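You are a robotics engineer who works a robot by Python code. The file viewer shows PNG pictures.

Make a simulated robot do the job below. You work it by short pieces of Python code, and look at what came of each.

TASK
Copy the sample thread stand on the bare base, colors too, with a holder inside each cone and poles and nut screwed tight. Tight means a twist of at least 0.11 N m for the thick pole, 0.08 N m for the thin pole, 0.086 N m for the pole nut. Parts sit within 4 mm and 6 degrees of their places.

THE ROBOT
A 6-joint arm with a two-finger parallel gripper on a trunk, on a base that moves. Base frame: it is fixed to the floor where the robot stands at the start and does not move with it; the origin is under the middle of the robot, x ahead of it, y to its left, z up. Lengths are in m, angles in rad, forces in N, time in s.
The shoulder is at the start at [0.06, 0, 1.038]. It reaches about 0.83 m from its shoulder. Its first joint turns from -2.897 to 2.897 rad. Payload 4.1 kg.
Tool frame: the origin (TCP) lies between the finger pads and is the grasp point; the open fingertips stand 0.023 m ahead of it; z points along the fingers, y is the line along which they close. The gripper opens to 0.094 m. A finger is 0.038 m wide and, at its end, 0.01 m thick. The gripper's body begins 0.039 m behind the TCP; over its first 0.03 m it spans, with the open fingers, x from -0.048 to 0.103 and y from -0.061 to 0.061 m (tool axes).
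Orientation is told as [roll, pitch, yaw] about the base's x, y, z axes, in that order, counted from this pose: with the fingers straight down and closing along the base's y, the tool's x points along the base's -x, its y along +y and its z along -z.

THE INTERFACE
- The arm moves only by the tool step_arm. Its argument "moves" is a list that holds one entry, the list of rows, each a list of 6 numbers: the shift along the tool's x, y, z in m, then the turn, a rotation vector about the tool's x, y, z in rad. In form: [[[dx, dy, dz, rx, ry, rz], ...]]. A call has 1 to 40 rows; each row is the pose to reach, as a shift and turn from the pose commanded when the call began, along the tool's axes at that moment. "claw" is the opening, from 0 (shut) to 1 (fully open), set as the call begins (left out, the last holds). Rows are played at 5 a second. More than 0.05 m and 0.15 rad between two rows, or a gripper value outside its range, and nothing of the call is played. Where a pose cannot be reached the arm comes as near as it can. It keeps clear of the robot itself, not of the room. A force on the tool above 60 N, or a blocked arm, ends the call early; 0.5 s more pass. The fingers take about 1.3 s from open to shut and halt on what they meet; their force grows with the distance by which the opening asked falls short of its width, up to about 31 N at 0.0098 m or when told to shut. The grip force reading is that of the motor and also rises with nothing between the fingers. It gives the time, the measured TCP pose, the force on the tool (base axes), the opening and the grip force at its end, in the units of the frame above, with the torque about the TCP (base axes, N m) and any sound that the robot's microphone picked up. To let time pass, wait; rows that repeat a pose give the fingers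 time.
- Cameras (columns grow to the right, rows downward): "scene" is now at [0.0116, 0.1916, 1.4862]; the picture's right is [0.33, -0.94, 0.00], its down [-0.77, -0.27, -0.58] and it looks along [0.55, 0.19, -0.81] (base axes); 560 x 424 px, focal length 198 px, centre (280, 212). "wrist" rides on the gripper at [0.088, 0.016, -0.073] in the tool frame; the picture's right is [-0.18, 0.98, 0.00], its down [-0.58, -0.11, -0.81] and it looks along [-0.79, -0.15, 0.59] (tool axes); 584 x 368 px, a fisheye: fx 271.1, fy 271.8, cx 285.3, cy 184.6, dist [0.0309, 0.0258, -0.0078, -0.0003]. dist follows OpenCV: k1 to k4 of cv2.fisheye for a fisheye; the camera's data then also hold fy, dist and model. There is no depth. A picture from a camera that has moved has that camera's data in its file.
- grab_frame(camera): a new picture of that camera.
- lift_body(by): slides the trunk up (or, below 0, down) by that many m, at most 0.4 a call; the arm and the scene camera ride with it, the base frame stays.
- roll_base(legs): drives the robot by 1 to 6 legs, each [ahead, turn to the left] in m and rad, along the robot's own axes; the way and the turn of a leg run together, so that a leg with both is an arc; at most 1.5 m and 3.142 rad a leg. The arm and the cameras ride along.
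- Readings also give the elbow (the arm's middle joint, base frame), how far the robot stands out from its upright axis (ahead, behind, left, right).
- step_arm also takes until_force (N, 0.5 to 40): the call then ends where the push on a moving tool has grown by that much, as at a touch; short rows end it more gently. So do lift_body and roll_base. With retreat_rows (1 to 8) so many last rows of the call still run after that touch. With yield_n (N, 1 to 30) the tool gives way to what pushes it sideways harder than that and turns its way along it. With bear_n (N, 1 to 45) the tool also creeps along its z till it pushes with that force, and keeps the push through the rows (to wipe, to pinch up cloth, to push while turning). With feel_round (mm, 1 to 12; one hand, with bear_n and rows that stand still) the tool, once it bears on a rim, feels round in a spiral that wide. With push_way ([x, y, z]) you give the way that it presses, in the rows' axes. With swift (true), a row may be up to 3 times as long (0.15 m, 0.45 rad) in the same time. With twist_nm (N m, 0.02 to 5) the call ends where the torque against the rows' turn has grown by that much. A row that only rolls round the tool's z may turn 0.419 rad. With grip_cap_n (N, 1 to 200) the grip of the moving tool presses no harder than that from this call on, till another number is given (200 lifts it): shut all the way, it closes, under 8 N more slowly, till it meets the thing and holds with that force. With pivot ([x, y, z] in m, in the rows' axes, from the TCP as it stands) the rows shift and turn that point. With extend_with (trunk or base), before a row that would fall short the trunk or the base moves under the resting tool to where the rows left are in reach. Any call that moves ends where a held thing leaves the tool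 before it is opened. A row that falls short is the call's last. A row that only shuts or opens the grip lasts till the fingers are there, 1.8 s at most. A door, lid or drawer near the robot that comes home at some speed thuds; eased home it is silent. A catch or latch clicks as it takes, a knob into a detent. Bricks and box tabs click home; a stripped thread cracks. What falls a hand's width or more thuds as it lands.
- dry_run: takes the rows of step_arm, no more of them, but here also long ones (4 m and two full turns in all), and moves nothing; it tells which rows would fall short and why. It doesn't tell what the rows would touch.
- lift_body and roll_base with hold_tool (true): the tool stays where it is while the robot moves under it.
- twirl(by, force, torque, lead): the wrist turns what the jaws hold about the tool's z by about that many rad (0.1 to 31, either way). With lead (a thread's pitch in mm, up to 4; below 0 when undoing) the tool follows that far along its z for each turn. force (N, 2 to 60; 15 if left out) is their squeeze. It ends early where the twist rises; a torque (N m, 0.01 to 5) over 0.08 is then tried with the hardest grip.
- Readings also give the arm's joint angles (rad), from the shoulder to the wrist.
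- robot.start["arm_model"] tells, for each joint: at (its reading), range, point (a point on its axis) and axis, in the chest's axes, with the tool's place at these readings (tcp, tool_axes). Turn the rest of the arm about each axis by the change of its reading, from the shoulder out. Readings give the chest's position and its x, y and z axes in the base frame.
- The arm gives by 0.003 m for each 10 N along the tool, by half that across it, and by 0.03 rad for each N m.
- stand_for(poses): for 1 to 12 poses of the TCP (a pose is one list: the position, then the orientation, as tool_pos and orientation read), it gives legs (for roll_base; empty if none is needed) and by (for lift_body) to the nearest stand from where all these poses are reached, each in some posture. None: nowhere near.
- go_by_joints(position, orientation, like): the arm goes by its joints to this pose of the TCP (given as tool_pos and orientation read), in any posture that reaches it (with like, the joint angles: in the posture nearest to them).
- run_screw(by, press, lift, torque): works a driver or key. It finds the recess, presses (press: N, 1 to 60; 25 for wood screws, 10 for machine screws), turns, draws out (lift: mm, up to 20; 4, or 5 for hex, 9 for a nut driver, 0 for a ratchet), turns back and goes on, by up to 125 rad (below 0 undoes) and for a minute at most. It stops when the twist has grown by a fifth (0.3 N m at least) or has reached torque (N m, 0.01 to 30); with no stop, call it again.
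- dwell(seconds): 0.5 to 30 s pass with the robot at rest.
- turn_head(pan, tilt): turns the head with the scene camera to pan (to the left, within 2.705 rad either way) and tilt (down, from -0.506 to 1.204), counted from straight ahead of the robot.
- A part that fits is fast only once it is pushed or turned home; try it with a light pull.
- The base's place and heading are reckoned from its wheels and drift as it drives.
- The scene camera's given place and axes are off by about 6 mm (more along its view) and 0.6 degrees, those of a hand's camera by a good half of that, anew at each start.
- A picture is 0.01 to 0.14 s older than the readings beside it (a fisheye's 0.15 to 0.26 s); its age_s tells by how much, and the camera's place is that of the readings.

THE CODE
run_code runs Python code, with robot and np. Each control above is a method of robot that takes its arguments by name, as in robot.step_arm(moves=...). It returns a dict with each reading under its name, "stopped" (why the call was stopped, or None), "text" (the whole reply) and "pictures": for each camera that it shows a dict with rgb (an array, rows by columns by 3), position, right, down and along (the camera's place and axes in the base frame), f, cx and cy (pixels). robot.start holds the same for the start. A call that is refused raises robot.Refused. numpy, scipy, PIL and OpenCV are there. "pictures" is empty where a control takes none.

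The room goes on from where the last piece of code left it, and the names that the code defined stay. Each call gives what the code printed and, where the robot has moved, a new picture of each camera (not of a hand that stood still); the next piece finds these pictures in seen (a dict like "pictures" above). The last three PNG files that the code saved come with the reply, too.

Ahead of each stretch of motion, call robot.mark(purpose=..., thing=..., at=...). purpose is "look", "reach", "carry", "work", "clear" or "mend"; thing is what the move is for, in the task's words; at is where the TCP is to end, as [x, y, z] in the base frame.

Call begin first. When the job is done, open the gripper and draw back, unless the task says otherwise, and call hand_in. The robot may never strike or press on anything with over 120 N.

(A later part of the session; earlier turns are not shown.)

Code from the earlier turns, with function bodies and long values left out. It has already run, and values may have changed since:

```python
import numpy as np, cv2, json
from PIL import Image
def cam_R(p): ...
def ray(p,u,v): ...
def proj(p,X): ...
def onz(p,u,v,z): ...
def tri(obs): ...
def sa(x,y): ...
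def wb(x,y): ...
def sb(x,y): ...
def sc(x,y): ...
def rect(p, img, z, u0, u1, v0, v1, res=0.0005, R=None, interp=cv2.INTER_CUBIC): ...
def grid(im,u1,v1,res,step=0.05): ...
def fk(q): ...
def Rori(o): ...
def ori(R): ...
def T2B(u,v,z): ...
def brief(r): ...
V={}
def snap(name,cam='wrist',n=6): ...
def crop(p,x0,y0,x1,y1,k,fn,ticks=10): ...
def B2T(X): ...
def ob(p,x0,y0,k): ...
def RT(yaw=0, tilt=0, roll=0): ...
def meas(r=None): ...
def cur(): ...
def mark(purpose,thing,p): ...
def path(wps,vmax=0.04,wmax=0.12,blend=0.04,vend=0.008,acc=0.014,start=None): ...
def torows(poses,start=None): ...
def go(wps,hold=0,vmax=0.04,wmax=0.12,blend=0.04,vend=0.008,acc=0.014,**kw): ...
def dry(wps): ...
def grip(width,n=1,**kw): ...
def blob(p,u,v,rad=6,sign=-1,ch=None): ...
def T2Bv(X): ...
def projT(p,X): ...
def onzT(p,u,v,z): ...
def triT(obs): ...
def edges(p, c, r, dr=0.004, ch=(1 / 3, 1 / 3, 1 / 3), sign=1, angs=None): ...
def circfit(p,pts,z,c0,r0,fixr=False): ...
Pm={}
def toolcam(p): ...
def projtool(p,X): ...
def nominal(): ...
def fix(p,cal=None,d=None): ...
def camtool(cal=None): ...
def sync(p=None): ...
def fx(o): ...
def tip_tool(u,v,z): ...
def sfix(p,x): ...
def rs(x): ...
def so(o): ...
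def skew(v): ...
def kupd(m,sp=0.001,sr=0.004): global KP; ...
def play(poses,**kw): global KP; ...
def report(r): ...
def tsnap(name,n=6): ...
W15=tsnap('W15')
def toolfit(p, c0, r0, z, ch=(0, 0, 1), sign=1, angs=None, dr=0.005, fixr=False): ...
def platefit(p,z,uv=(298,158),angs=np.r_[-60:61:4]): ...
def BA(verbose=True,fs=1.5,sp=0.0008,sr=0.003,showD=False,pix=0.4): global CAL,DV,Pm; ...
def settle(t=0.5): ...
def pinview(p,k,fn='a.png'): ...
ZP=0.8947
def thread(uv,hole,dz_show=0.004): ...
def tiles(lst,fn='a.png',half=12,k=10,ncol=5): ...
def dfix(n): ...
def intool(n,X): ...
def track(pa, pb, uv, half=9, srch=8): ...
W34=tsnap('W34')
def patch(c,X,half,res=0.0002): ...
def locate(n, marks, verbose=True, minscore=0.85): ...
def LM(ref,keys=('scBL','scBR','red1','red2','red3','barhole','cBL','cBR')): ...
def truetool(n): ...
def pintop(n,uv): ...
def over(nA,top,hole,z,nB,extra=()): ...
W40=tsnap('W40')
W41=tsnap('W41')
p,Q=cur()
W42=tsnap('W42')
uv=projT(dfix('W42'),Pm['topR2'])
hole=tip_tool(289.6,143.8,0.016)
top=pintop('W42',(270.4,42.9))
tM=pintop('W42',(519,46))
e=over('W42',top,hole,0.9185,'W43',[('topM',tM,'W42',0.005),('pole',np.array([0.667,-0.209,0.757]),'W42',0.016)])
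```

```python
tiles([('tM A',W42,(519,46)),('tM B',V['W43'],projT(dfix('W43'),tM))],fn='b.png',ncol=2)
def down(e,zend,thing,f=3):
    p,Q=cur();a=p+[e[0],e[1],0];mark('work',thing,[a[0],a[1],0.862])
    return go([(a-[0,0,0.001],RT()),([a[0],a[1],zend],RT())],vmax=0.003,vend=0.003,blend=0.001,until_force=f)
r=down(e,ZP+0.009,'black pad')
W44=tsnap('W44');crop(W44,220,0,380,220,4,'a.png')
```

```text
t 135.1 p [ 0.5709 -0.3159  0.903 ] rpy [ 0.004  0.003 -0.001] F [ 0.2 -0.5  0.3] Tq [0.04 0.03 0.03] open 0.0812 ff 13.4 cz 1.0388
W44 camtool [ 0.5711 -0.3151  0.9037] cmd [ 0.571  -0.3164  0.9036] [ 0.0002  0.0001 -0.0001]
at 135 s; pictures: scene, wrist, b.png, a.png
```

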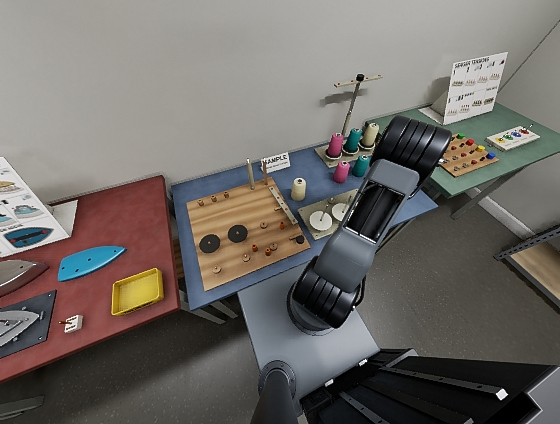

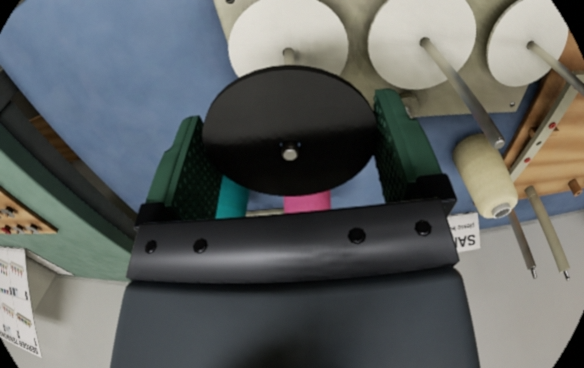

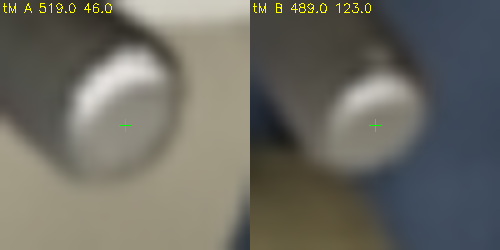

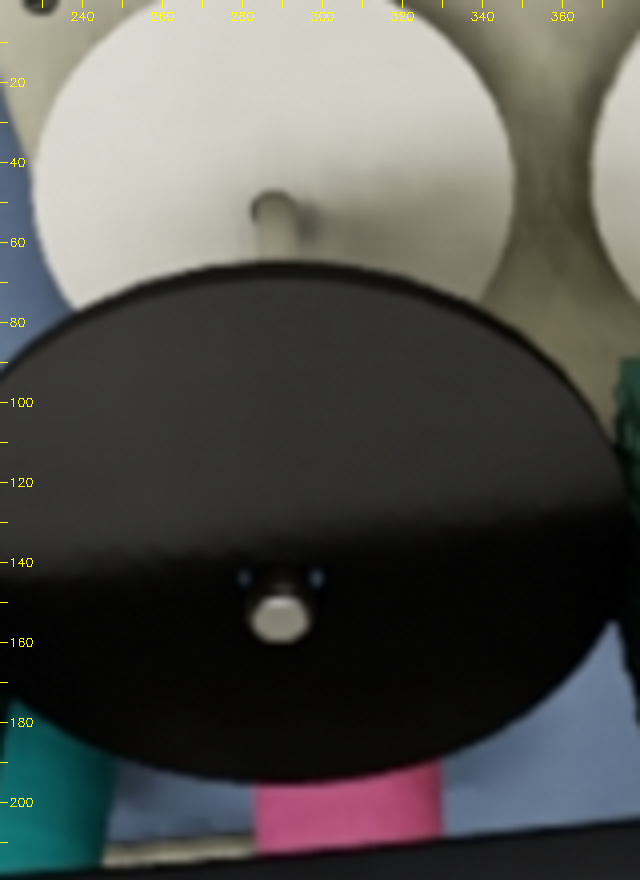

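```python
go([([0.5775,-0.3178,0.862],RT())],vmax=0.012,vend=0.004,acc=0.006)
p,Q=cur();mark('clear','black pad',[p[0],p[1],0.94])
grip(0.094,n=2)
W45=tsnap('W45');Image.fromarray(W45['rgb']).save('a.png')
mark('reach','black pad',(0.668,0.2415,0.777))
go([([p[0],p[1],0.955],RT()),((0.64,0.05,0.95),RT()),((0.668,0.2415,0.88),RT()),((0.668,0.2415,0.80),RT())],blend=0.035,vend=0.004)
settle()
W46=tsnap('W46')
def padfit(p,z,c=(-0.002,0)): return toolfit(p,c,0.042,z,sign=-1,angs=np.r_[-50:51:4,130:231:4])
print(padfit(W46,cur()[0][2]-0.762))
```

```text
t 136.6 p [ 0.5766 -0.3188  0.8615] rpy [ 0.003  0.001 -0.001] F [ 1.   0.2 -0.2] Tq [ 0.    0.   -0.01] open 0.0812 ff 12.8 cz 1.0388
t 137.5 p [ 0.5766 -0.3188  0.8615] rpy [ 0.003  0.001 -0.001] F [-0.1 -0.3  0.4] Tq [-0.    0.02  0.02] open 0.0941 ff 0.1 cz 1.0388
   > mean force: [0.03, -0.1, 0.1]
W45 camtool [ 0.5776 -0.3177  0.8616] cmd [ 0.5773 -0.3181  0.8618] [ 0.0003  0.0001 -0.    ]
t 142.4 p [0.6684 0.2424 0.802 ] rpy [ 0.002 -0.002 -0.001] F [ 0.4 -0.   0. ] Tq [-0.    0.02 -0.03] open 0.0941 ff 0.2 cz 1.0388
t 142.9 p [0.6685 0.2425 0.8018] rpy [ 0.002 -0.002 -0.001] F [ 0.6 -0.7 -0.3] Tq [ 0.04 -0.02  0.01] open 0.0941 ff 0.0 cz 1.0388
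   > mean force: [0.27, -0.1, 0.07]
W46 camtool [0.6687 0.2412 0.8013] cmd [0.6685 0.242  0.8015] [ 0.0003 -0.0003 -0.0001]
(array([-0.0022, -0.0014,  0.0417]), 52, 0.00016053745875438744)
at 143 s; pictures: scene, wrist, a.png
```

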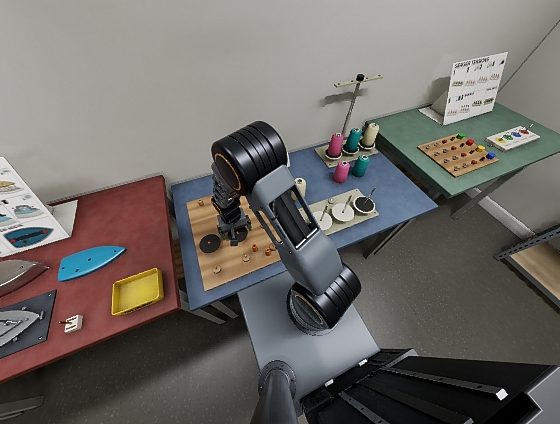

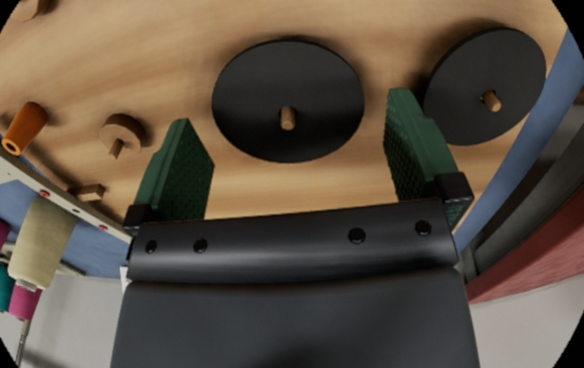

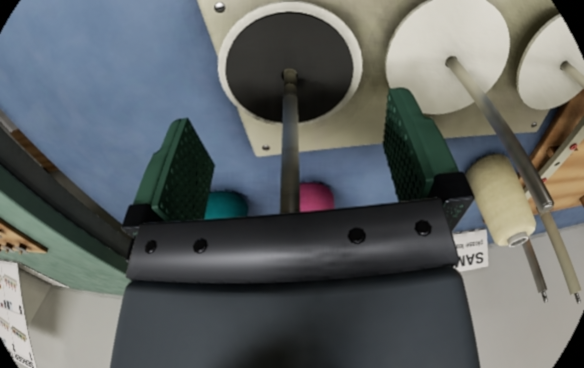

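```python
p,Q=cur()
go([([p[0],p[1]-0.001,0.7772],RT())],vmax=0.012,vend=0.004,acc=0.006)
grip(0.077,n=2)
mark('carry','black pad',(0.578,-0.2085,0.862))
p,Q=cur()
go([(p+[0,0,0.06],RT()),((0.665,0.12,0.93),RT()),((0.66,-0.16,0.935),RT()),((0.625,-0.208,0.922),RT())],blend=0.04,acc=0.006,vend=0.004)
settle()
W47=tsnap('W47')
for z in(0.014,0.015):print(z,padfit(W47,z))
locate('W47',LM('W28'));print(truetool('W47')[0])
uv=projT(dfix('W47'),tM);tiles([('topM',W47,uv),('hole',W47,(289.6,143.8))],half=16,k=14,ncol=2)
```

```text
t 143.9 p [0.6681 0.2433 0.7776] rpy [ 0.002  0.    -0.001] F [ 0.2  0.7 -0.1] Tq [-0.05  0.04  0.  ] open 0.0941 ff 0.1 cz 1.0388
t 144.9 p [0.6683 0.2421 0.7765] rpy [ 0.002  0.    -0.001] F [ 0.5 -0.4 -0.6] Tq [-0.01 -0.03  0.01] open 0.0815 ff 13.4 cz 1.0388
   > mean force: [-0.1, 0.08, 0.0]
t 149.2 p [ 0.6242 -0.2086  0.9225] rpy [ 0.002 -0.001  0.001] F [-0.2 -0.9  0.3] Tq [ 0.02  0.   -0.03] open 0.0815 ff 12.8 cz 1.0388
t 149.7 p [ 0.6245 -0.2085  0.9226] rpy [0.002 0.    0.001] F [ 0.2  0.5 -0.6] Tq [0.02 0.   0.01] open 0.0815 ff 13.3 cz 1.0388
   > mean force: [0.16, 0.04, 0.19]
W47 camtool [ 0.6254 -0.2093  0.9228] cmd [ 0.6247 -0.2087  0.9225] [ 0.     -0.0001  0.0001]
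0.014 (array([-0.0007, -0.0003,  0.0413]), 52, 0.00012603403837507104)
0.015 (array([-0.0017, -0.0005,  0.0418]), 52, 0.00012668779004079006)
W47 D [ 1.   0.1  1.6 -0.3  0.5  0.4] [('scBL', 0.98, 0.0), ('scBR', 0.99, 0.2), ('red2', 0.99, 0.2), ('red3', 0.99, 0.1), ('barhole', 1.0, 0.1), ('cBL', 1.0, 0.1), ('cBR', 1.0, 0.1)]
[ 0.6243 -0.2092  0.9211]
at 150 s; pictures: scene, wrist, a.png
```

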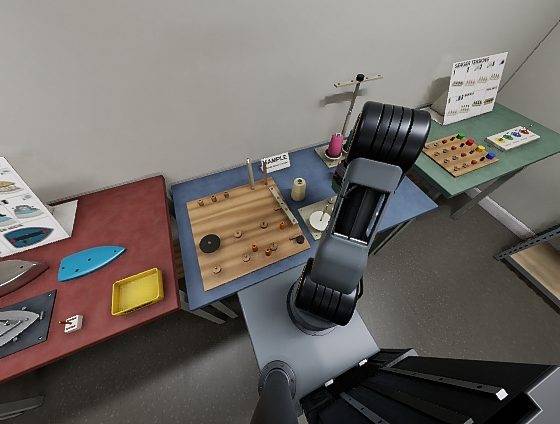

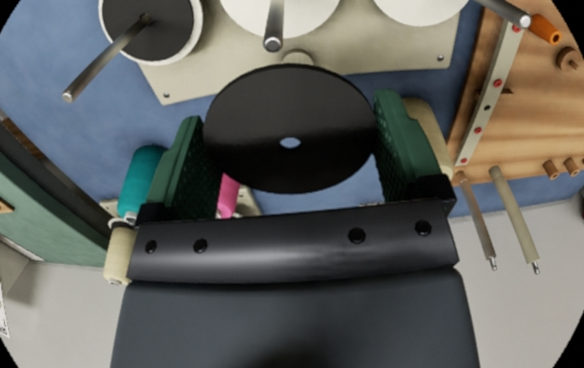

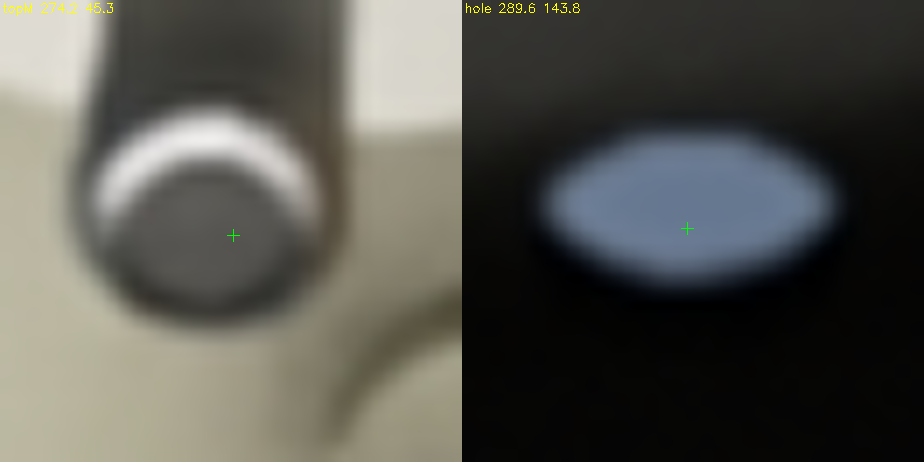

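```python
hole=tip_tool(289.7,142.2,0.0174);print(hole)
top=pintop('W47',(272.5,45.2));print(top)
e=over('W47',top,hole,0.9195,'W48')
r=down(e,ZP+0.010,'black pad')
W49=tsnap('W49');crop(W49,220,0,380,220,4,'a.png')
```

```text
[-0.0032 -0.0005  0.0174]
[ 0.5816 -0.2084  0.8947]
t 151.2 p [ 0.5785 -0.2076  0.9185] rpy [ 0.002  0.    -0.003] F [0.6 0.5 0. ] Tq [-0.   -0.04  0.02] open 0.0815 ff 14.1 cz 1.0388
t 151.7 p [ 0.5786 -0.2075  0.9187] rpy [ 0.002  0.    -0.   ] F [ 0.3 -0.4  0.5] Tq [ 0.02 -0.02  0.01] open 0.0815 ff 12.8 cz 1.0388
   > mean force: [-0.01, -0.17, -0.2]
W48 camtool [ 0.579  -0.2077  0.9193] cmd [ 0.5788 -0.2075  0.9198] [ 0.0002 -0.0001 -0.0001]
W48 D [-0.  -0.2  0.5  0.5  1.   0.2] [('scBL', 0.96, 0.1), ('red2', 0.97, 0.2), ('red3', 0.99, 0.1), ('barhole', 0.99, 0.1), ('cBL', 0.99, 0.1)]
true tool [ 0.579  -0.208   0.9187] top minus hole [-0.0005  0.0001 -0.0066]
t 153.4 p [ 0.5776 -0.208   0.904 ] rpy [ 0.001  0.001 -0.001] F [ 0.7 -0.2 -0.3] Tq [-0.04  0.02  0.01] open 0.0815 ff 13.3 cz 1.0388
W49 camtool [ 0.5782 -0.2087  0.9035] cmd [ 0.5781 -0.2077  0.9044] [ 0.      0.0001 -0.    ]
at 153 s; pictures: scene, wrist, a.png
```

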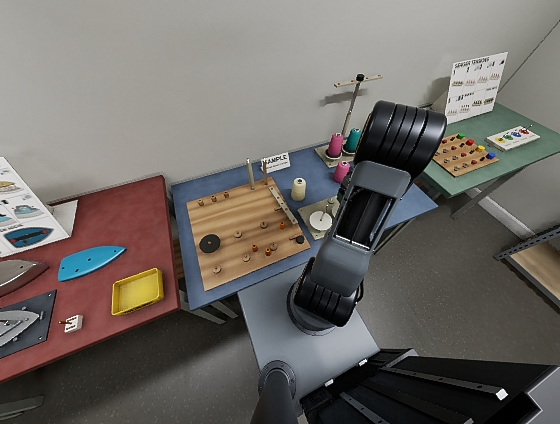

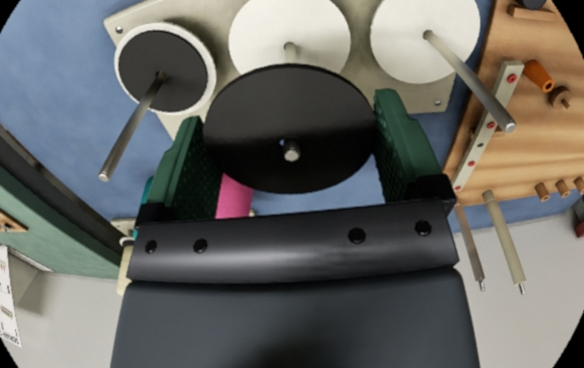

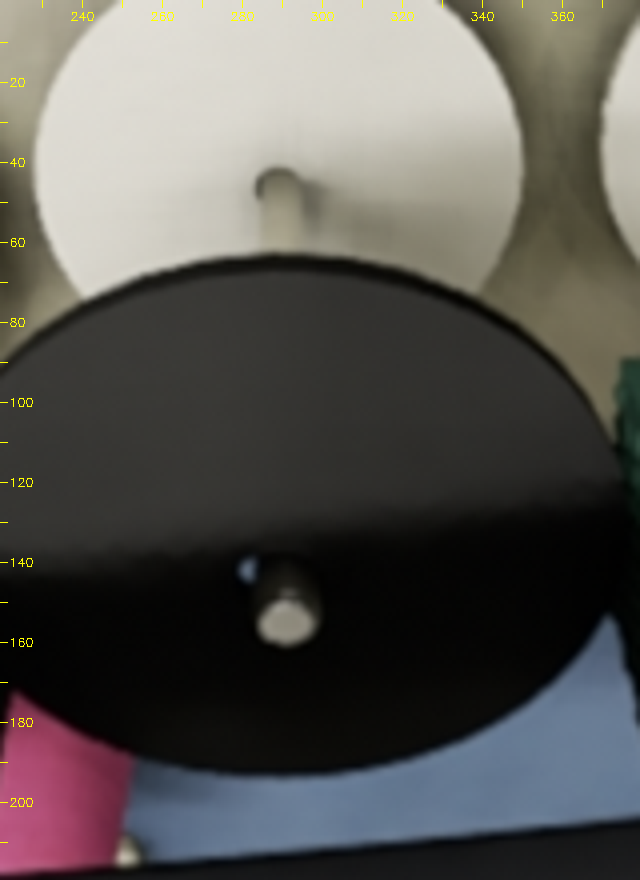

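```python
go([([0.5778,-0.208,0.862],RT())],vmax=0.012,vend=0.004,acc=0.006)
p,Q=cur();mark('clear','black pad',[p[0],p[1],0.94])
grip(0.094,n=2)
W50=tsnap('W50');Image.fromarray(W50['rgb']).save('b.png')
mark('reach','black pad',(0.669,0.3565,0.777))
go([([p[0],p[1],0.955],RT()),((0.64,0.12,0.95),RT()),((0.669,0.3565,0.88),RT()),((0.669,0.3565,0.80),RT())],blend=0.035,vend=0.004)
settle()
W51=tsnap('W51');f_=padfit(W51,cur()[0][2]-0.762);print(f_)
if abs(f_[0][1])<0.003 and abs(f_[0][0]+0.002)<0.005 and f_[2]<0.0003:
    p,Q=cur()
    go([([p[0],p[1]+f_[0][1]+0.0005,0.7772],RT())],vmax=0.012,vend=0.004,acc=0.006)
    grip(0.077,n=2)
    mark('carry','black pad',(0.579,-0.099,0.862))
    p,Q=cur()
    go([(p+[0,0,0.06],RT()),((0.665,0.22,0.93),RT()),((0.66,-0.05,0.935),RT()),((0.625,-0.0985,0.922),RT())],blend=0.04,acc=0.006,vend=0.004)
    settle()
    W52=tsnap('W52')
    for z in(0.014,0.015):print(z,padfit(W52,z))
    locate('W52',LM('W47'));print(truetool('W52')[0])
    uv=projT(dfix('W52'),(0.582,-0.099,ZP));tiles([('topL',W52,uv),('hole',W52,(289.6,143.8))],half=16,k=14,ncol=2)
```

```text
t 154.6 p [ 0.5769 -0.2075  0.8619] rpy [ 0.002 -0.001  0.001] F [-0.1 -0.1  0.2] Tq [ 0.01  0.03 -0.01] open 0.0815 ff 13.3 cz 1.0388
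t 155.6 p [ 0.5769 -0.2076  0.8618] rpy [ 0.002 -0.003 -0.001] F [ 0.5 -0.6  0.4] Tq [0.03 0.01 0.03] open 0.0943 ff 0.0 cz 1.0388
   > mean force: [0.07, -0.18, -0.16]
W50 camtool [ 0.578  -0.2065  0.8637] cmd [ 0.5776 -0.2076  0.8622] [ 0.0002 -0.0001 -0.    ]
t 160.4 p [0.6692 0.3569 0.8005] rpy [ 0.002 -0.003 -0.001] F [ 0.4 -0.8  0. ] Tq [-0.02  0.01  0.02] open 0.0943 ff 0.1 cz 1.0388
t 160.9 p [0.669  0.3567 0.8007] rpy [ 0.002 -0.003 -0.001] F [ 0.2  0.5 -0.8] Tq [ 0.02 -0.01 -0.03] open 0.0943 ff 0.1 cz 1.0388
   > mean force: [0.09, -0.64, 0.35]
W51 camtool [0.6702 0.3566 0.8002] cmd [0.6694 0.3567 0.8004] [ 0.0002 -0.0002 -0.0001]
(array([ 0.0001, -0.0003,  0.0416]), 52, 0.00014722238207329902)
t 162.0 p [0.6693 0.3576 0.7776] rpy [ 0.    -0.001 -0.001] F [-0.3 -0.   0.5] Tq [ 0.   -0.02  0.04] open 0.0943 ff 0.0 cz 1.0388
t 163.2 p [0.6694 0.3576 0.7776] rpy [0.001 0.    0.001] F [-0.3 -0.7 -0.5] Tq [-0.01 -0.01 -0.02] open 0.0812 ff 13.1 cz 1.0388
   > mean force: [-0.11, -0.29, 0.06]
t 167.6 p [ 0.6252 -0.0986  0.9202] rpy [0.003 0.    0.001] F [ 0.7  0.5 -0.3] Tq [ 0.02 -0.03 -0.02] open 0.0812 ff 13.6 cz 1.0388
t 168.1 p [ 0.6251 -0.0987  0.9204] rpy [0.003 0.    0.001] F [-0.9  0.5 -0.1] Tq [-0.02 -0.02 -0.01] open 0.0812 ff 12.8 cz 1.0388
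   > mean force: [0.44, -0.04, -0.09]
W52 camtool [ 0.6243 -0.0987  0.9218] cmd [ 0.6249 -0.0987  0.921 ] [0.0003 0.     0.0001]
0.014 (array([-0.0008, -0.0002,  0.0417]), 52, 0.00015107154606709347)
0.015 (array([-0.0018, -0.0003,  0.0422]), 52, 0.00015568873624560026)
W52 D [-0.2 -1.3  0.7  0.   0.2 -0.1] [('scBR', 0.98, 0.1), ('red2', 0.97, 0.1), ('cBL', 0.96, 0.1), ('cBR', 0.99, 0.1)]
[ 0.6244 -0.1001  0.9211]
at 168 s; pictures: scene, wrist, b.png, a.png
```

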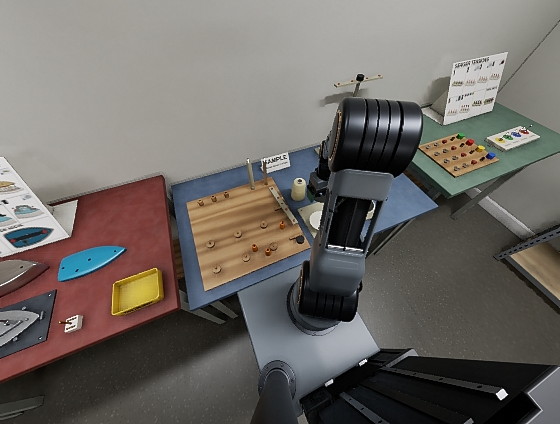

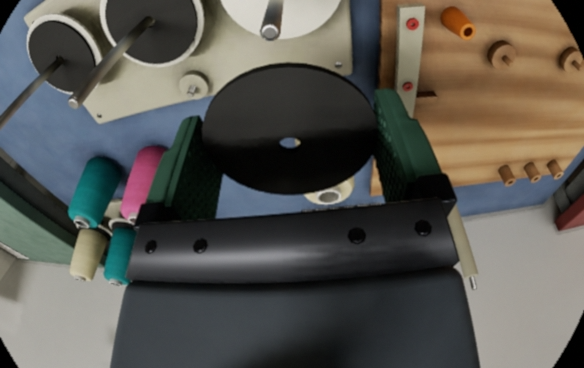

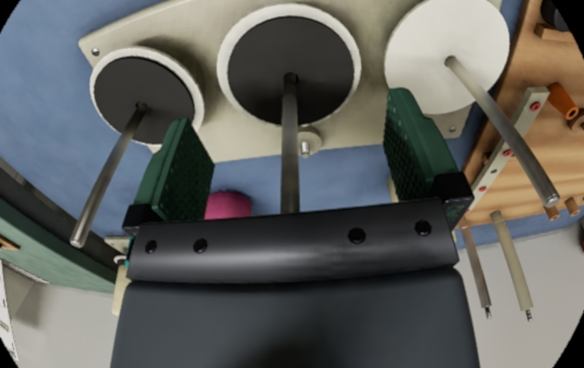

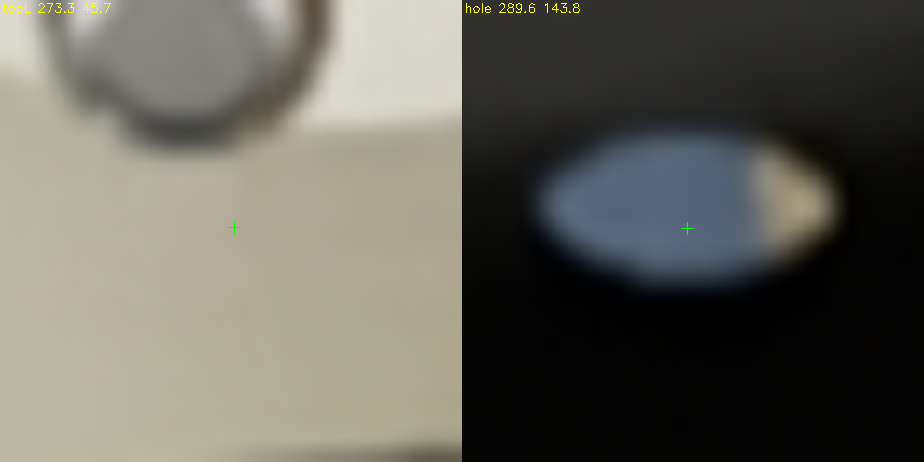

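```python
tiles([('topL',W52,(269.7,32.5)),('ref',W47,(272.5,45.2)),('ref',W42,(270.4,42.9))],half=14,k=14,ncol=3)
print(pintop('W52',(269.7,32.5)),pintop('W52',(73.5,103.5)),pintop('W47',(66.5,97.5)),pintop('W47',(526,22)))
```

```text
[ 0.5762 -0.0991  0.8947] [ 0.5817 -0.2086  0.8947] [ 0.5768 -0.3194  0.8947] [ 0.5759 -0.0983  0.8947]
at 168 s; pictures: a.png
```

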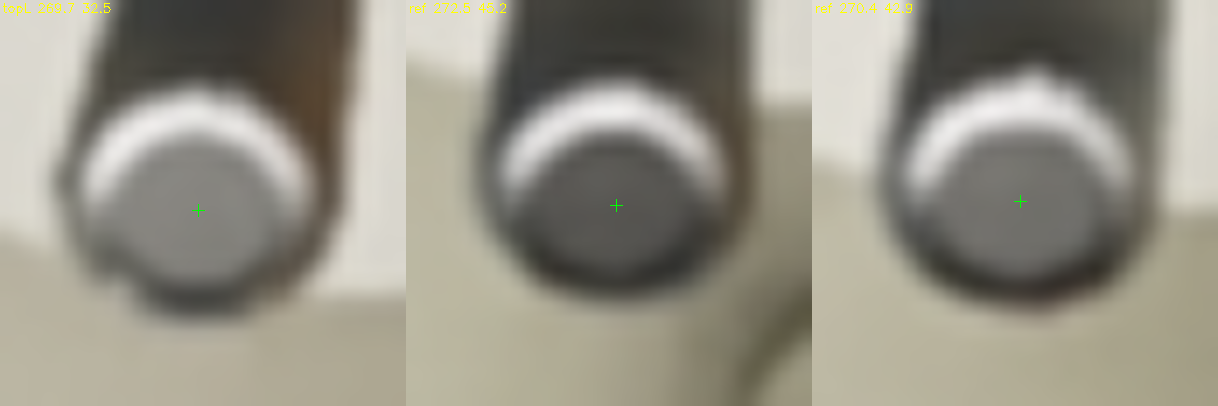

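```python
hole=tip_tool(289.6,142.3,0.0168);print(hole)
top=pintop('W52',(269.7,32.6));print(top)
e=over('W52',top,hole,0.919,'W53')
r=down(e,ZP+0.010,'black pad')
W54=tsnap('W54');crop(W54,220,0,380,220,4,'a.png')
```

```text
[-0.0027 -0.0005  0.0168]
[ 0.5762 -0.0992  0.8947]
t 169.4 p [ 0.5735 -0.0989  0.9185] rpy [ 0.003 -0.002  0.001] F [ 0.1 -0.  -0.2] Tq [-0.01 -0.04  0.01] open 0.0812 ff 13.6 cz 1.0388
t 169.9 p [ 0.5739 -0.0989  0.9185] rpy [0.001 0.    0.001] F [-0.1 -0.2 -0.6] Tq [-0.01  0.03  0.  ] open 0.0812 ff 12.8 cz 1.0388
   > mean force: [0.0, 0.23, 0.02]
W53 camtool [ 0.5738 -0.0975  0.9185] cmd [ 0.5739 -0.0979  0.9187] [ 0.0002 -0.0001  0.0001]
W53 D [-0.5 -1.2 -0.1  2.2 -0.7 -0.7] [('scBR', 0.95, 0.2), ('red1', 0.96, 0.0), ('cBR', 0.89, 0.4)]
true tool [ 0.5744 -0.0988  0.9187] top minus hole [-0.0008  0.0002 -0.0072]
t 171.3 p [ 0.5727 -0.0973  0.9058] rpy [0.003 0.    0.001] F [0.7 0.2 0.5] Tq [-0.01 -0.02 -0.05] open 0.0812 ff 12.8 cz 1.0388
W54 camtool [ 0.5735 -0.0983  0.9067] cmd [ 0.5731 -0.0977  0.9052] [ 0.0001 -0.     -0.    ]
at 171 s; pictures: scene, wrist, a.png
```

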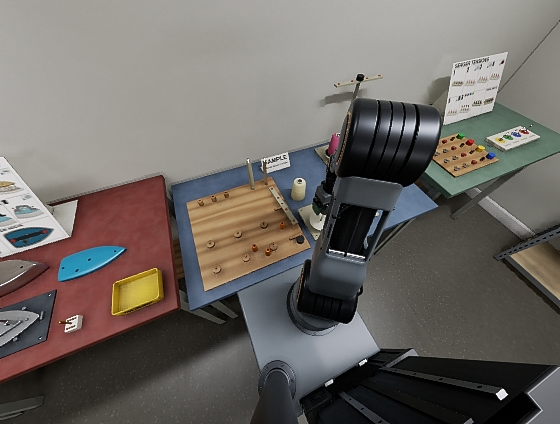

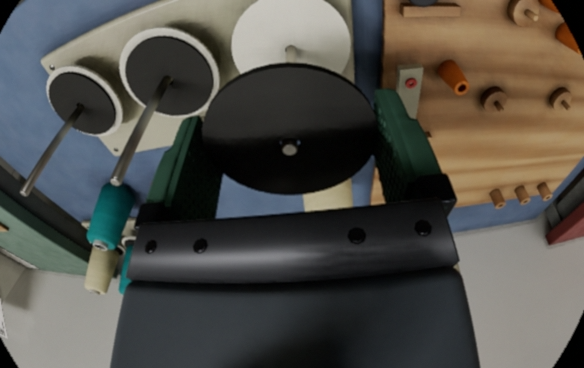

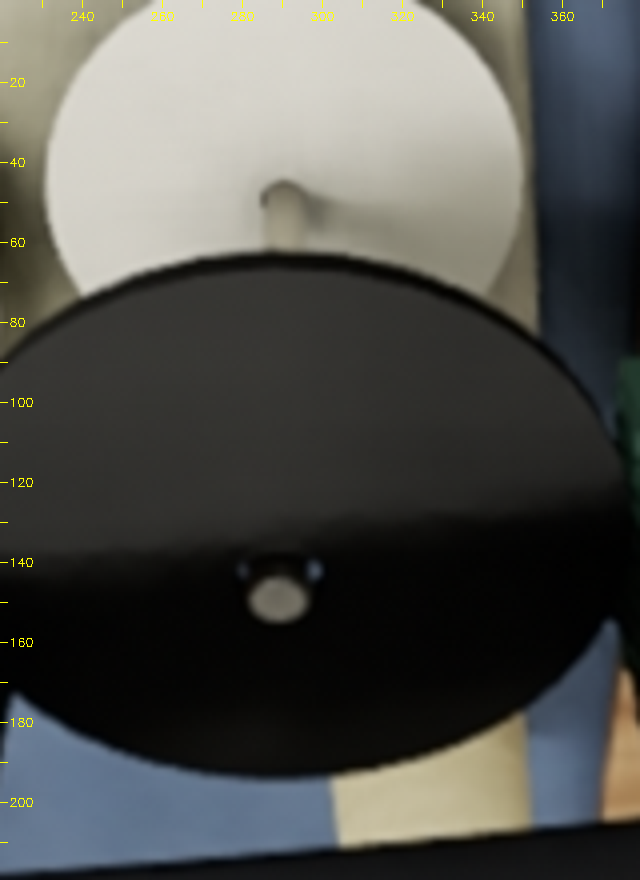

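```python
go([([0.580,-0.0985,0.862],RT())],vmax=0.012,vend=0.004,acc=0.006)
p,Q=cur();mark('clear','black pad',[p[0],p[1],0.94])
grip(0.094,n=2)
W55=tsnap('W55')
ob3=[blob(W40,126.5,102.5,10,-1,(1,0,0)),blob(W41,102,142,11,-1,(1,0,0)),blob(W15,477.5,95.5,6,-1,(1,0,0)),blob(W52,468,31,6,-1,(1,0,0))]
print('h3',triT([fx(o_) for o_ in ob3]))
ob1=[blob(W34,107,209,5,-1,(1,0,0)),blob(V['W37'],566,53,3,-1,(1,0,0))]
ob2=[blob(W34,46,188,5,-1,(1,0,0)),blob(V['W37'],551,18,4,-1,(1,0,0))]
tiles([('h3',)+(o_[0],o_[1:]) for o_ in ob3]+[('h1',o_[0],o_[1:]) for o_ in ob1]+[('h2',o_[0],o_[1:]) for o_ in ob2],ncol=4,half=15,k=9)
print('h1',triT([fx(o_) for o_ in ob1]),'h2',triT([fx(o_) for o_ in ob2]))
crop(W41,70,60,170,170,8,'b.png')
```

```text
t 172.6 p [ 0.5796 -0.099   0.8623] rpy [ 0.002 -0.001 -0.001] F [-0.3  0.2 -0.3] Tq [-0.02  0.01 -0.04] open 0.0812 ff 12.9 cz 1.0388
t 173.6 p [ 0.5795 -0.0989  0.8624] rpy [ 0.002 -0.001 -0.001] F [ 0.1 -1.1  0.2] Tq [ 0.03 -0.01  0.01] open 0.094 ff 0.1 cz 1.0388
   > mean force: [-0.08, -0.08, -0.15]
W55 camtool [ 0.5801 -0.0996  0.8625] cmd [ 0.5799 -0.0988  0.8622] [ 0.     -0.0001 -0.0001]
h3 (array([0.6328, 0.0567, 0.7818]), array([0.0005, 0.0004, 0.0009, 0.0006]))
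h1 (array([0.5814, 0.1959, 0.7829]), array([0.0004, 0.0004])) h2 (array([0.5452, 0.1559, 0.7808]), array([0.0012, 0.0012]))
at 174 s; pictures: scene, wrist, a.png, b.png
```

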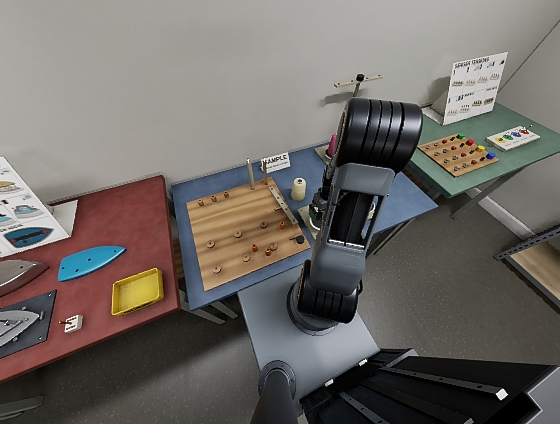

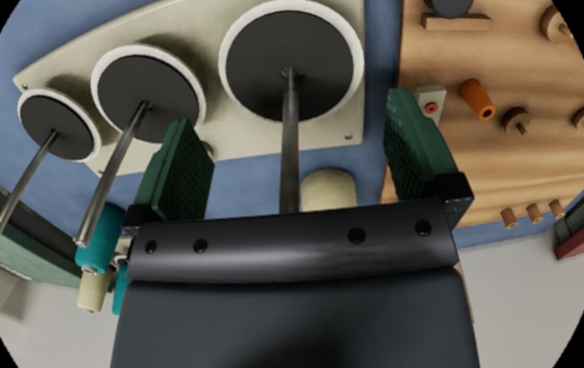

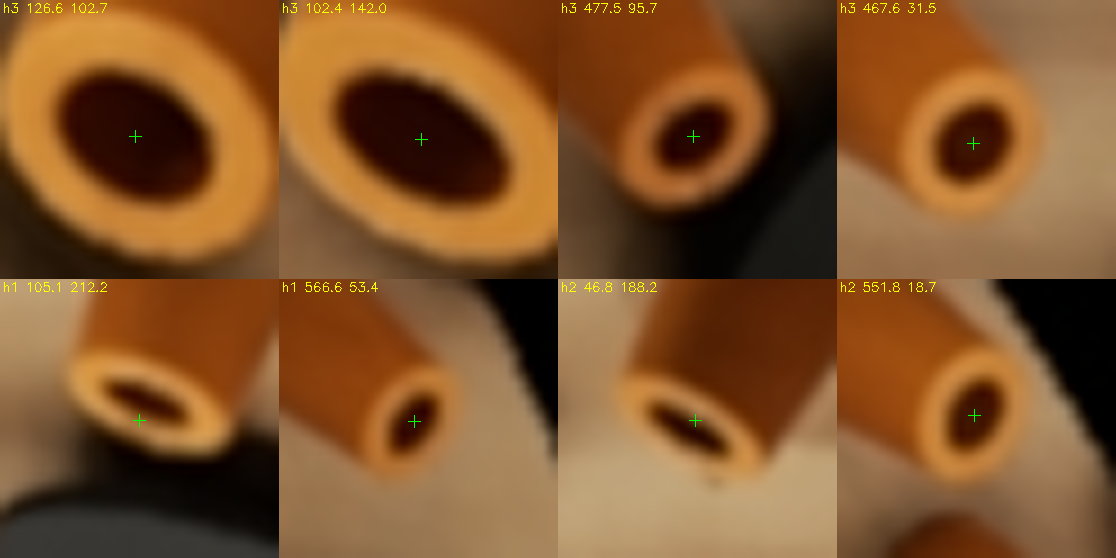

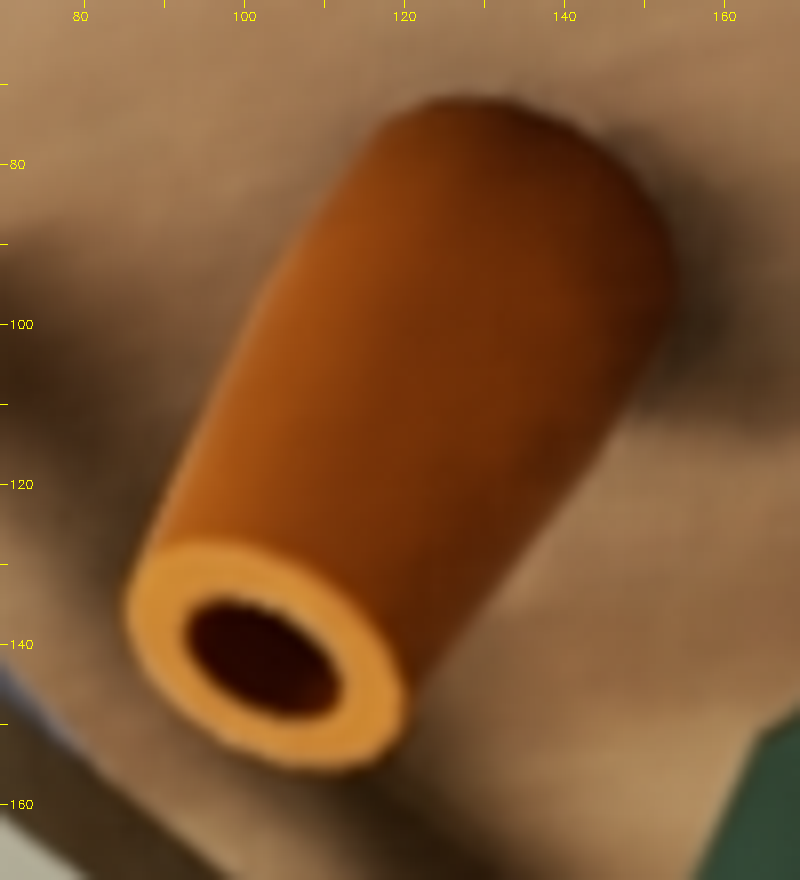

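```python
mark('reach','cone holder',(0.6328,0.0567,0.775))
p,Q=cur()
go([([p[0],p[1],0.955],RT()),((0.6328,0.0567,0.92),RT()),((0.6328,0.0567,0.812),RT())],blend=0.035,vend=0.004,claw=0.036/0.094)
settle()
W56=tsnap('W56')
hb=blob(W56,288,122,13,-1,(1,0,0));print(hb[1:],tip_tool(hb[1],hb[2],cur()[0][2]-0.782))
crop(W56,220,40,380,200,5,'a.png')
```

```text
t 176.4 p [0.6338 0.0569 0.814 ] rpy [ 0.    -0.004 -0.003] F [-0.4 -0.2 -0.3] Tq [0.01 0.02 0.  ] open 0.0361 ff 0.0 cz 1.0388
t 176.9 p [0.6336 0.0569 0.814 ] rpy [-0.002 -0.004 -0.003] F [ 0.1 -0.1  0.2] Tq [ 0.    0.01 -0.03] open 0.0361 ff 0.1 cz 1.0388
   > mean force: [-0.36, -0.06, -0.35]
W56 camtool [0.6339 0.0562 0.8122] cmd [0.6334 0.0567 0.8128] [-0.0001 -0.0004 -0.0003]
(np.float64(289.4793391294552), np.float64(120.24760547085727)) [-0.0009 -0.0002  0.0308]
at 177 s; pictures: scene, wrist, a.png
```

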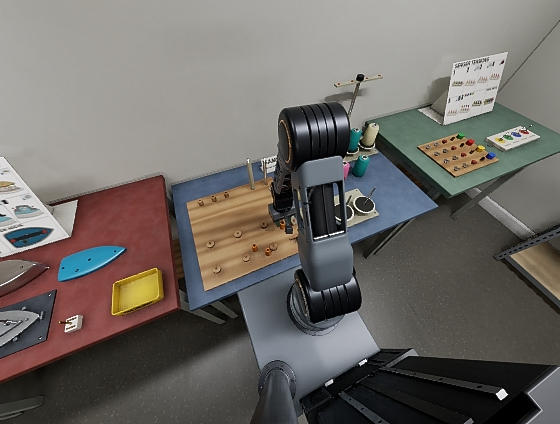

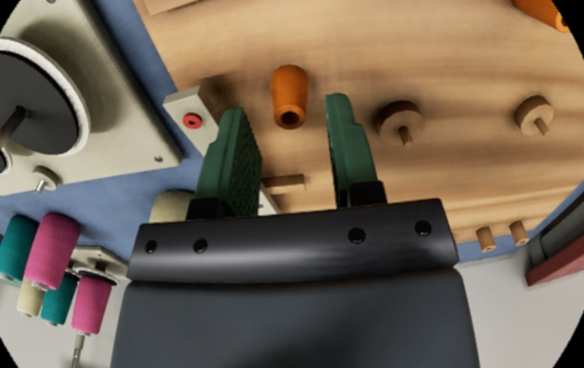

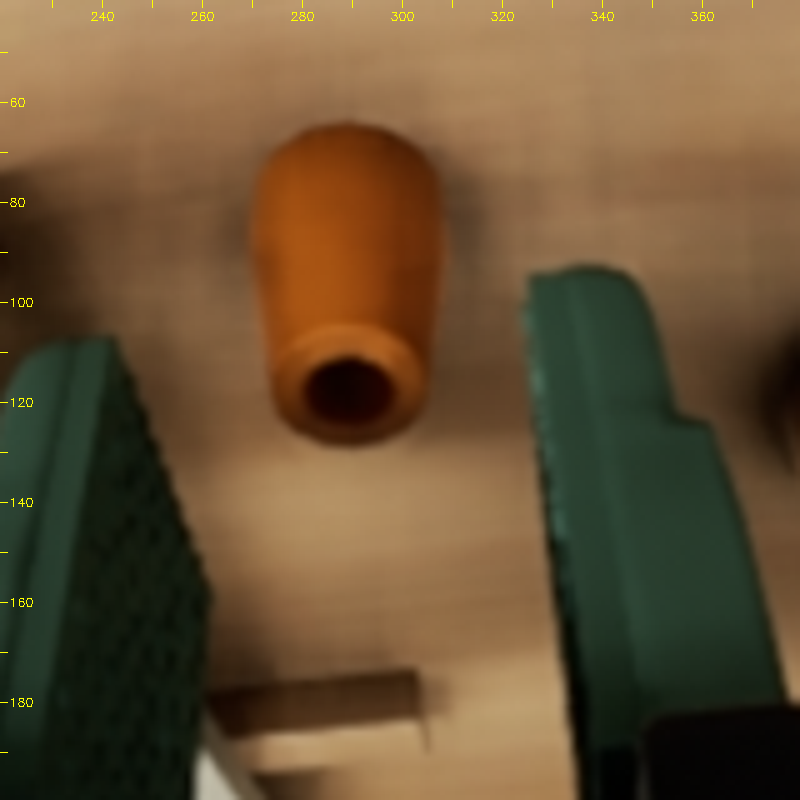

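```python
print(tip_tool(289.3,117.3,0.0308),tip_tool(288.8,63.8,0.0645))
p,Q=cur()
go([([p[0]-0.0005,p[1],0.775],RT())],vmax=0.014,vend=0.004,acc=0.006)
grip(0.014,n=2)
W57=tsnap('W57');crop(W57,220,60,380,220,5,'b.png')
mark('carry','cone holder',(0.579,-0.3185,0.862))
p,Q=cur()
go([(p+[0,0,0.08],RT()),((0.65,-0.02,0.94),RT()),((0.63,-0.28,0.945),RT()),((0.597,-0.319,0.930),RT())],blend=0.04,acc=0.008,vend=0.004)
settle()
W58=tsnap('W58');crop(W58,220,20,380,220,5,'a.png')
locate('W58',LM('W23'));print(truetool('W58')[0])
```

```text
[0.001  0.0001 0.0308] [0.0126 0.002  0.0645]
t 178.1 p [0.6324 0.0555 0.7747] rpy [-0.002 -0.003  0.001] F [-0.8 -0.8  0.2] Tq [-0.02 -0.02  0.  ] open 0.0361 ff 0.1 cz 1.0388
t 179.6 p [0.6324 0.0556 0.7747] rpy [-0.002 -0.003  0.001] F [ 0.1 -0.3  0.1] Tq [-0.02  0.03  0.06] open 0.0211 ff 18.7 cz 1.0388
   > mean force: [-0.13, 0.15, 0.17]
W57 camtool [0.6326 0.0548 0.7749] cmd [0.6327 0.056  0.7749] [-0.0003 -0.0003  0.0001]
t 183.8 p [ 0.5966 -0.3183  0.928 ] rpy [-0.002 -0.003  0.001] F [-0.3 -0.1 -0.1] Tq [-0.01 -0.01 -0.01] open 0.0211 ff 18.2 cz 1.0388
t 184.3 p [ 0.5967 -0.3182  0.928 ] rpy [-0.002 -0.003  0.001] F [-0.6  0.2 -0.4] Tq [ 0.   -0.03  0.02] open 0.0211 ff 18.7 cz 1.0388
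   > mean force: [-0.54, -0.03, -0.53]
W58 camtool [ 0.5977 -0.3191  0.9277] cmd [ 0.597  -0.3186  0.9284] [-0.     -0.0003  0.0001]
W58 D [ 0.9  0.2  0.2 -0.3  1.8  0.9] [('scBL', 0.99, 0.1), ('scBR', 0.99, 0.1), ('red2', 0.99, 0.0), ('red3', 0.99, 0.1), ('barhole', 1.0, 0.1), ('cBL', 1.0, 0.1)]
[ 0.5967 -0.319   0.9273]
at 184 s; pictures: scene, wrist, b.png, a.png
```

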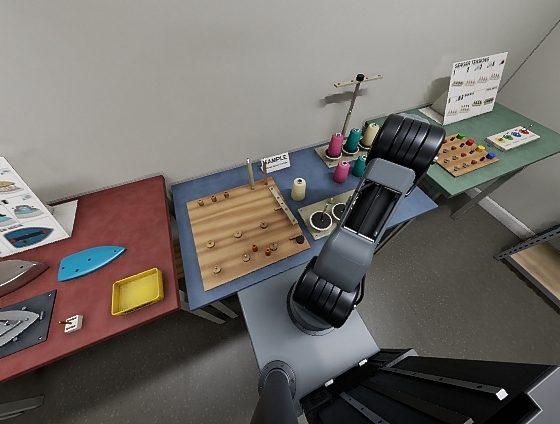

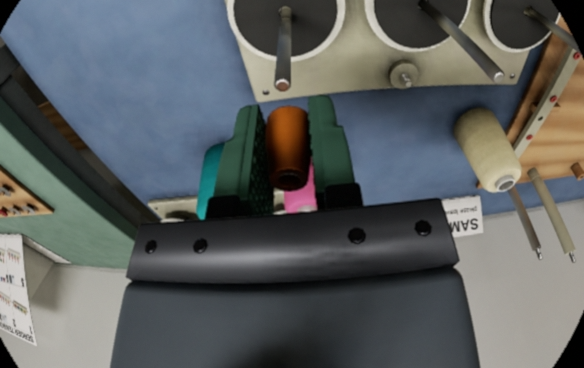

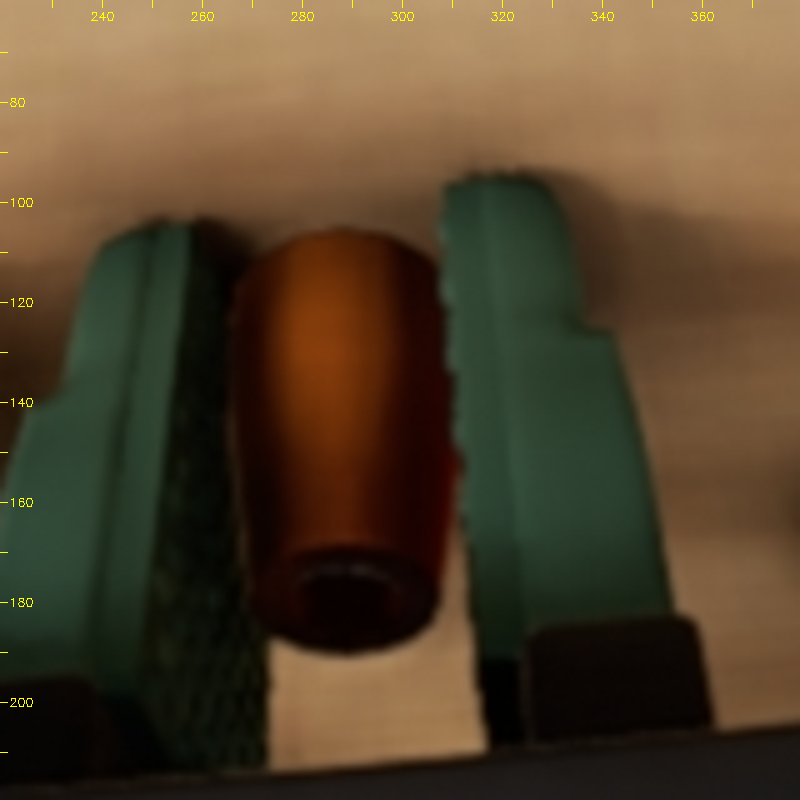

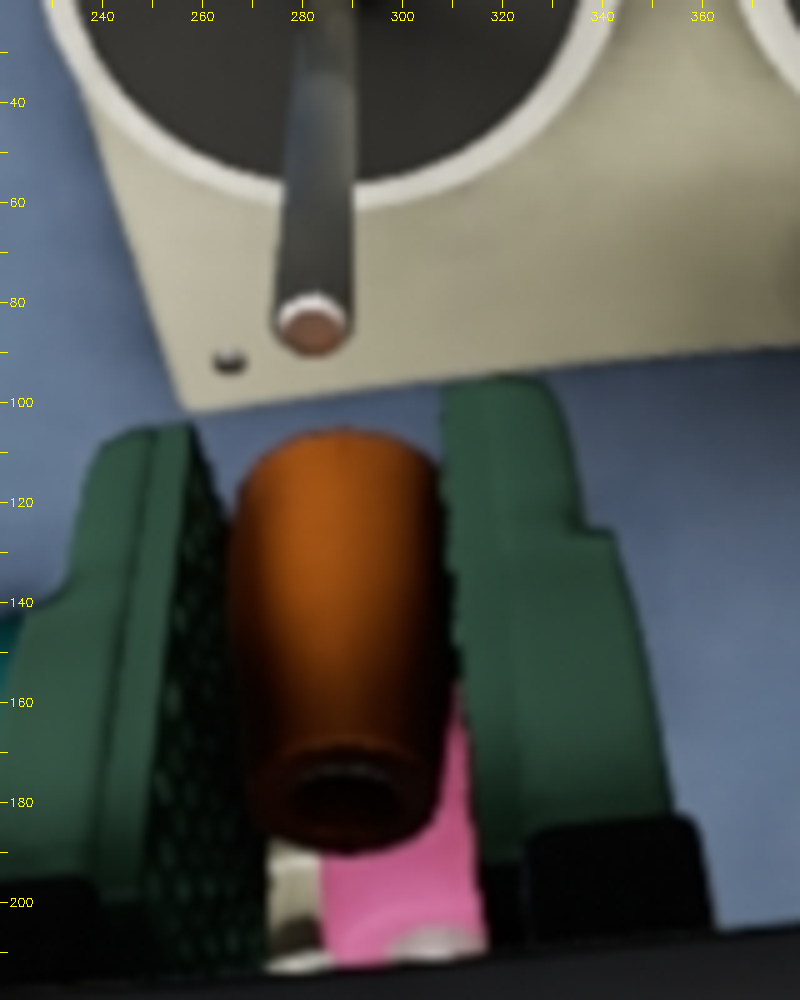

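```python
ht=tip_tool(289,179,-0.007);hbm=tip_tool(288,105,0.0268)-[0.0116,0,0];print(ht,hbm)
hole=np.array([(ht[0]+hbm[0])/2,-0.0005,0.0268])
top=pintop('W58',(282,85.7));print(top)
e=over('W58',top,hole,0.9275,'W59')
crop(V['W59'],250,60,330,140,8,'b.png',5)
```

```text
[-0.0001 -0.0004 -0.007 ] [0.0002 0.0014 0.0268]
[ 0.5777 -0.3192  0.8947]
t 185.4 p [ 0.5781 -0.3188  0.9295] rpy [0.002 0.004 0.001] F [ 0.1 -0.7 -1.2] Tq [-0.01  0.03  0.02] open 0.0211 ff 19.4 cz 1.0388
t 185.9 p [ 0.5781 -0.3186  0.9296] rpy [0.    0.004 0.001] F [-0.7 -0.1  0.1] Tq [-0.02 -0.02 -0.01] open 0.0211 ff 18.6 cz 1.0388
   > mean force: [0.2, -0.16, -0.12]
W59 camtool [ 0.5774 -0.3183  0.93  ] cmd [ 0.5779 -0.3184  0.9291] [0.     0.0004 0.    ]
W59 D [-0.6 -0.2  1.   1.8  0.4  0.1] [('scBL', 0.97, 0.0), ('scBR', 0.95, 0.0), ('red2', 0.99, 0.1), ('red3', 0.99, 0.1), ('barhole', 0.99, 0.0), ('cBL', 1.0, 0.1)]
true tool [ 0.5779 -0.3186  0.929 ] top minus hole [-0.0001 -0.0001 -0.0075]
at 186 s; pictures: scene, wrist, b.png
```

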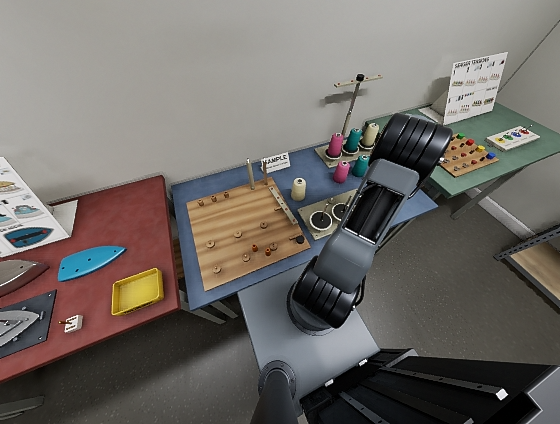

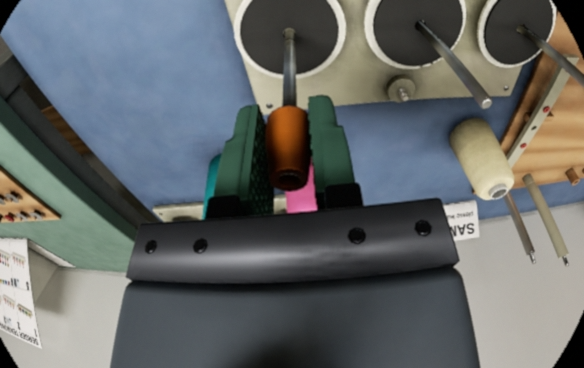

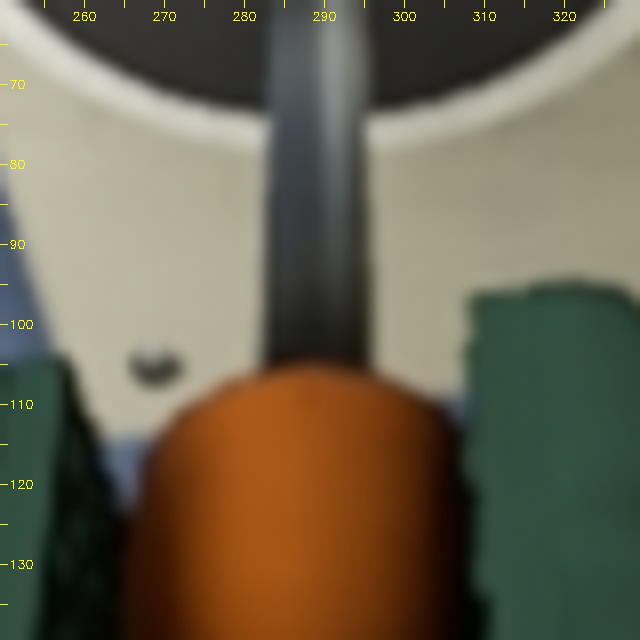

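```python
r=down(e,ZP+0.0268-0.012,'cone holder')
if r['stopped'] is None:
    r=go([([0.5795,-0.3182,0.862],RT())],vmax=0.005,vend=0.004,until_force=5)
W60=tsnap('W60');crop(W60,220,20,380,220,4,'a.png')
```

```text
t 187.7 p [ 0.578  -0.3183  0.9114] rpy [0.    0.004 0.001] F [-0.3  0.6  0.4] Tq [ 0.01 -0.01 -0.03] open 0.0211 ff 18.6 cz 1.0388
t 190.1 p [ 0.577  -0.3189  0.8618] rpy [0.    0.004 0.001] F [-0.5  0.5  0.9] Tq [ 0.    0.01 -0.02] open 0.0211 ff 18.3 cz 1.0388
W60 camtool [ 0.5793 -0.318   0.8606] cmd [ 0.579  -0.3183  0.8617] [-0.      0.0003  0.    ]
at 190 s; pictures: scene, wrist, a.png
```

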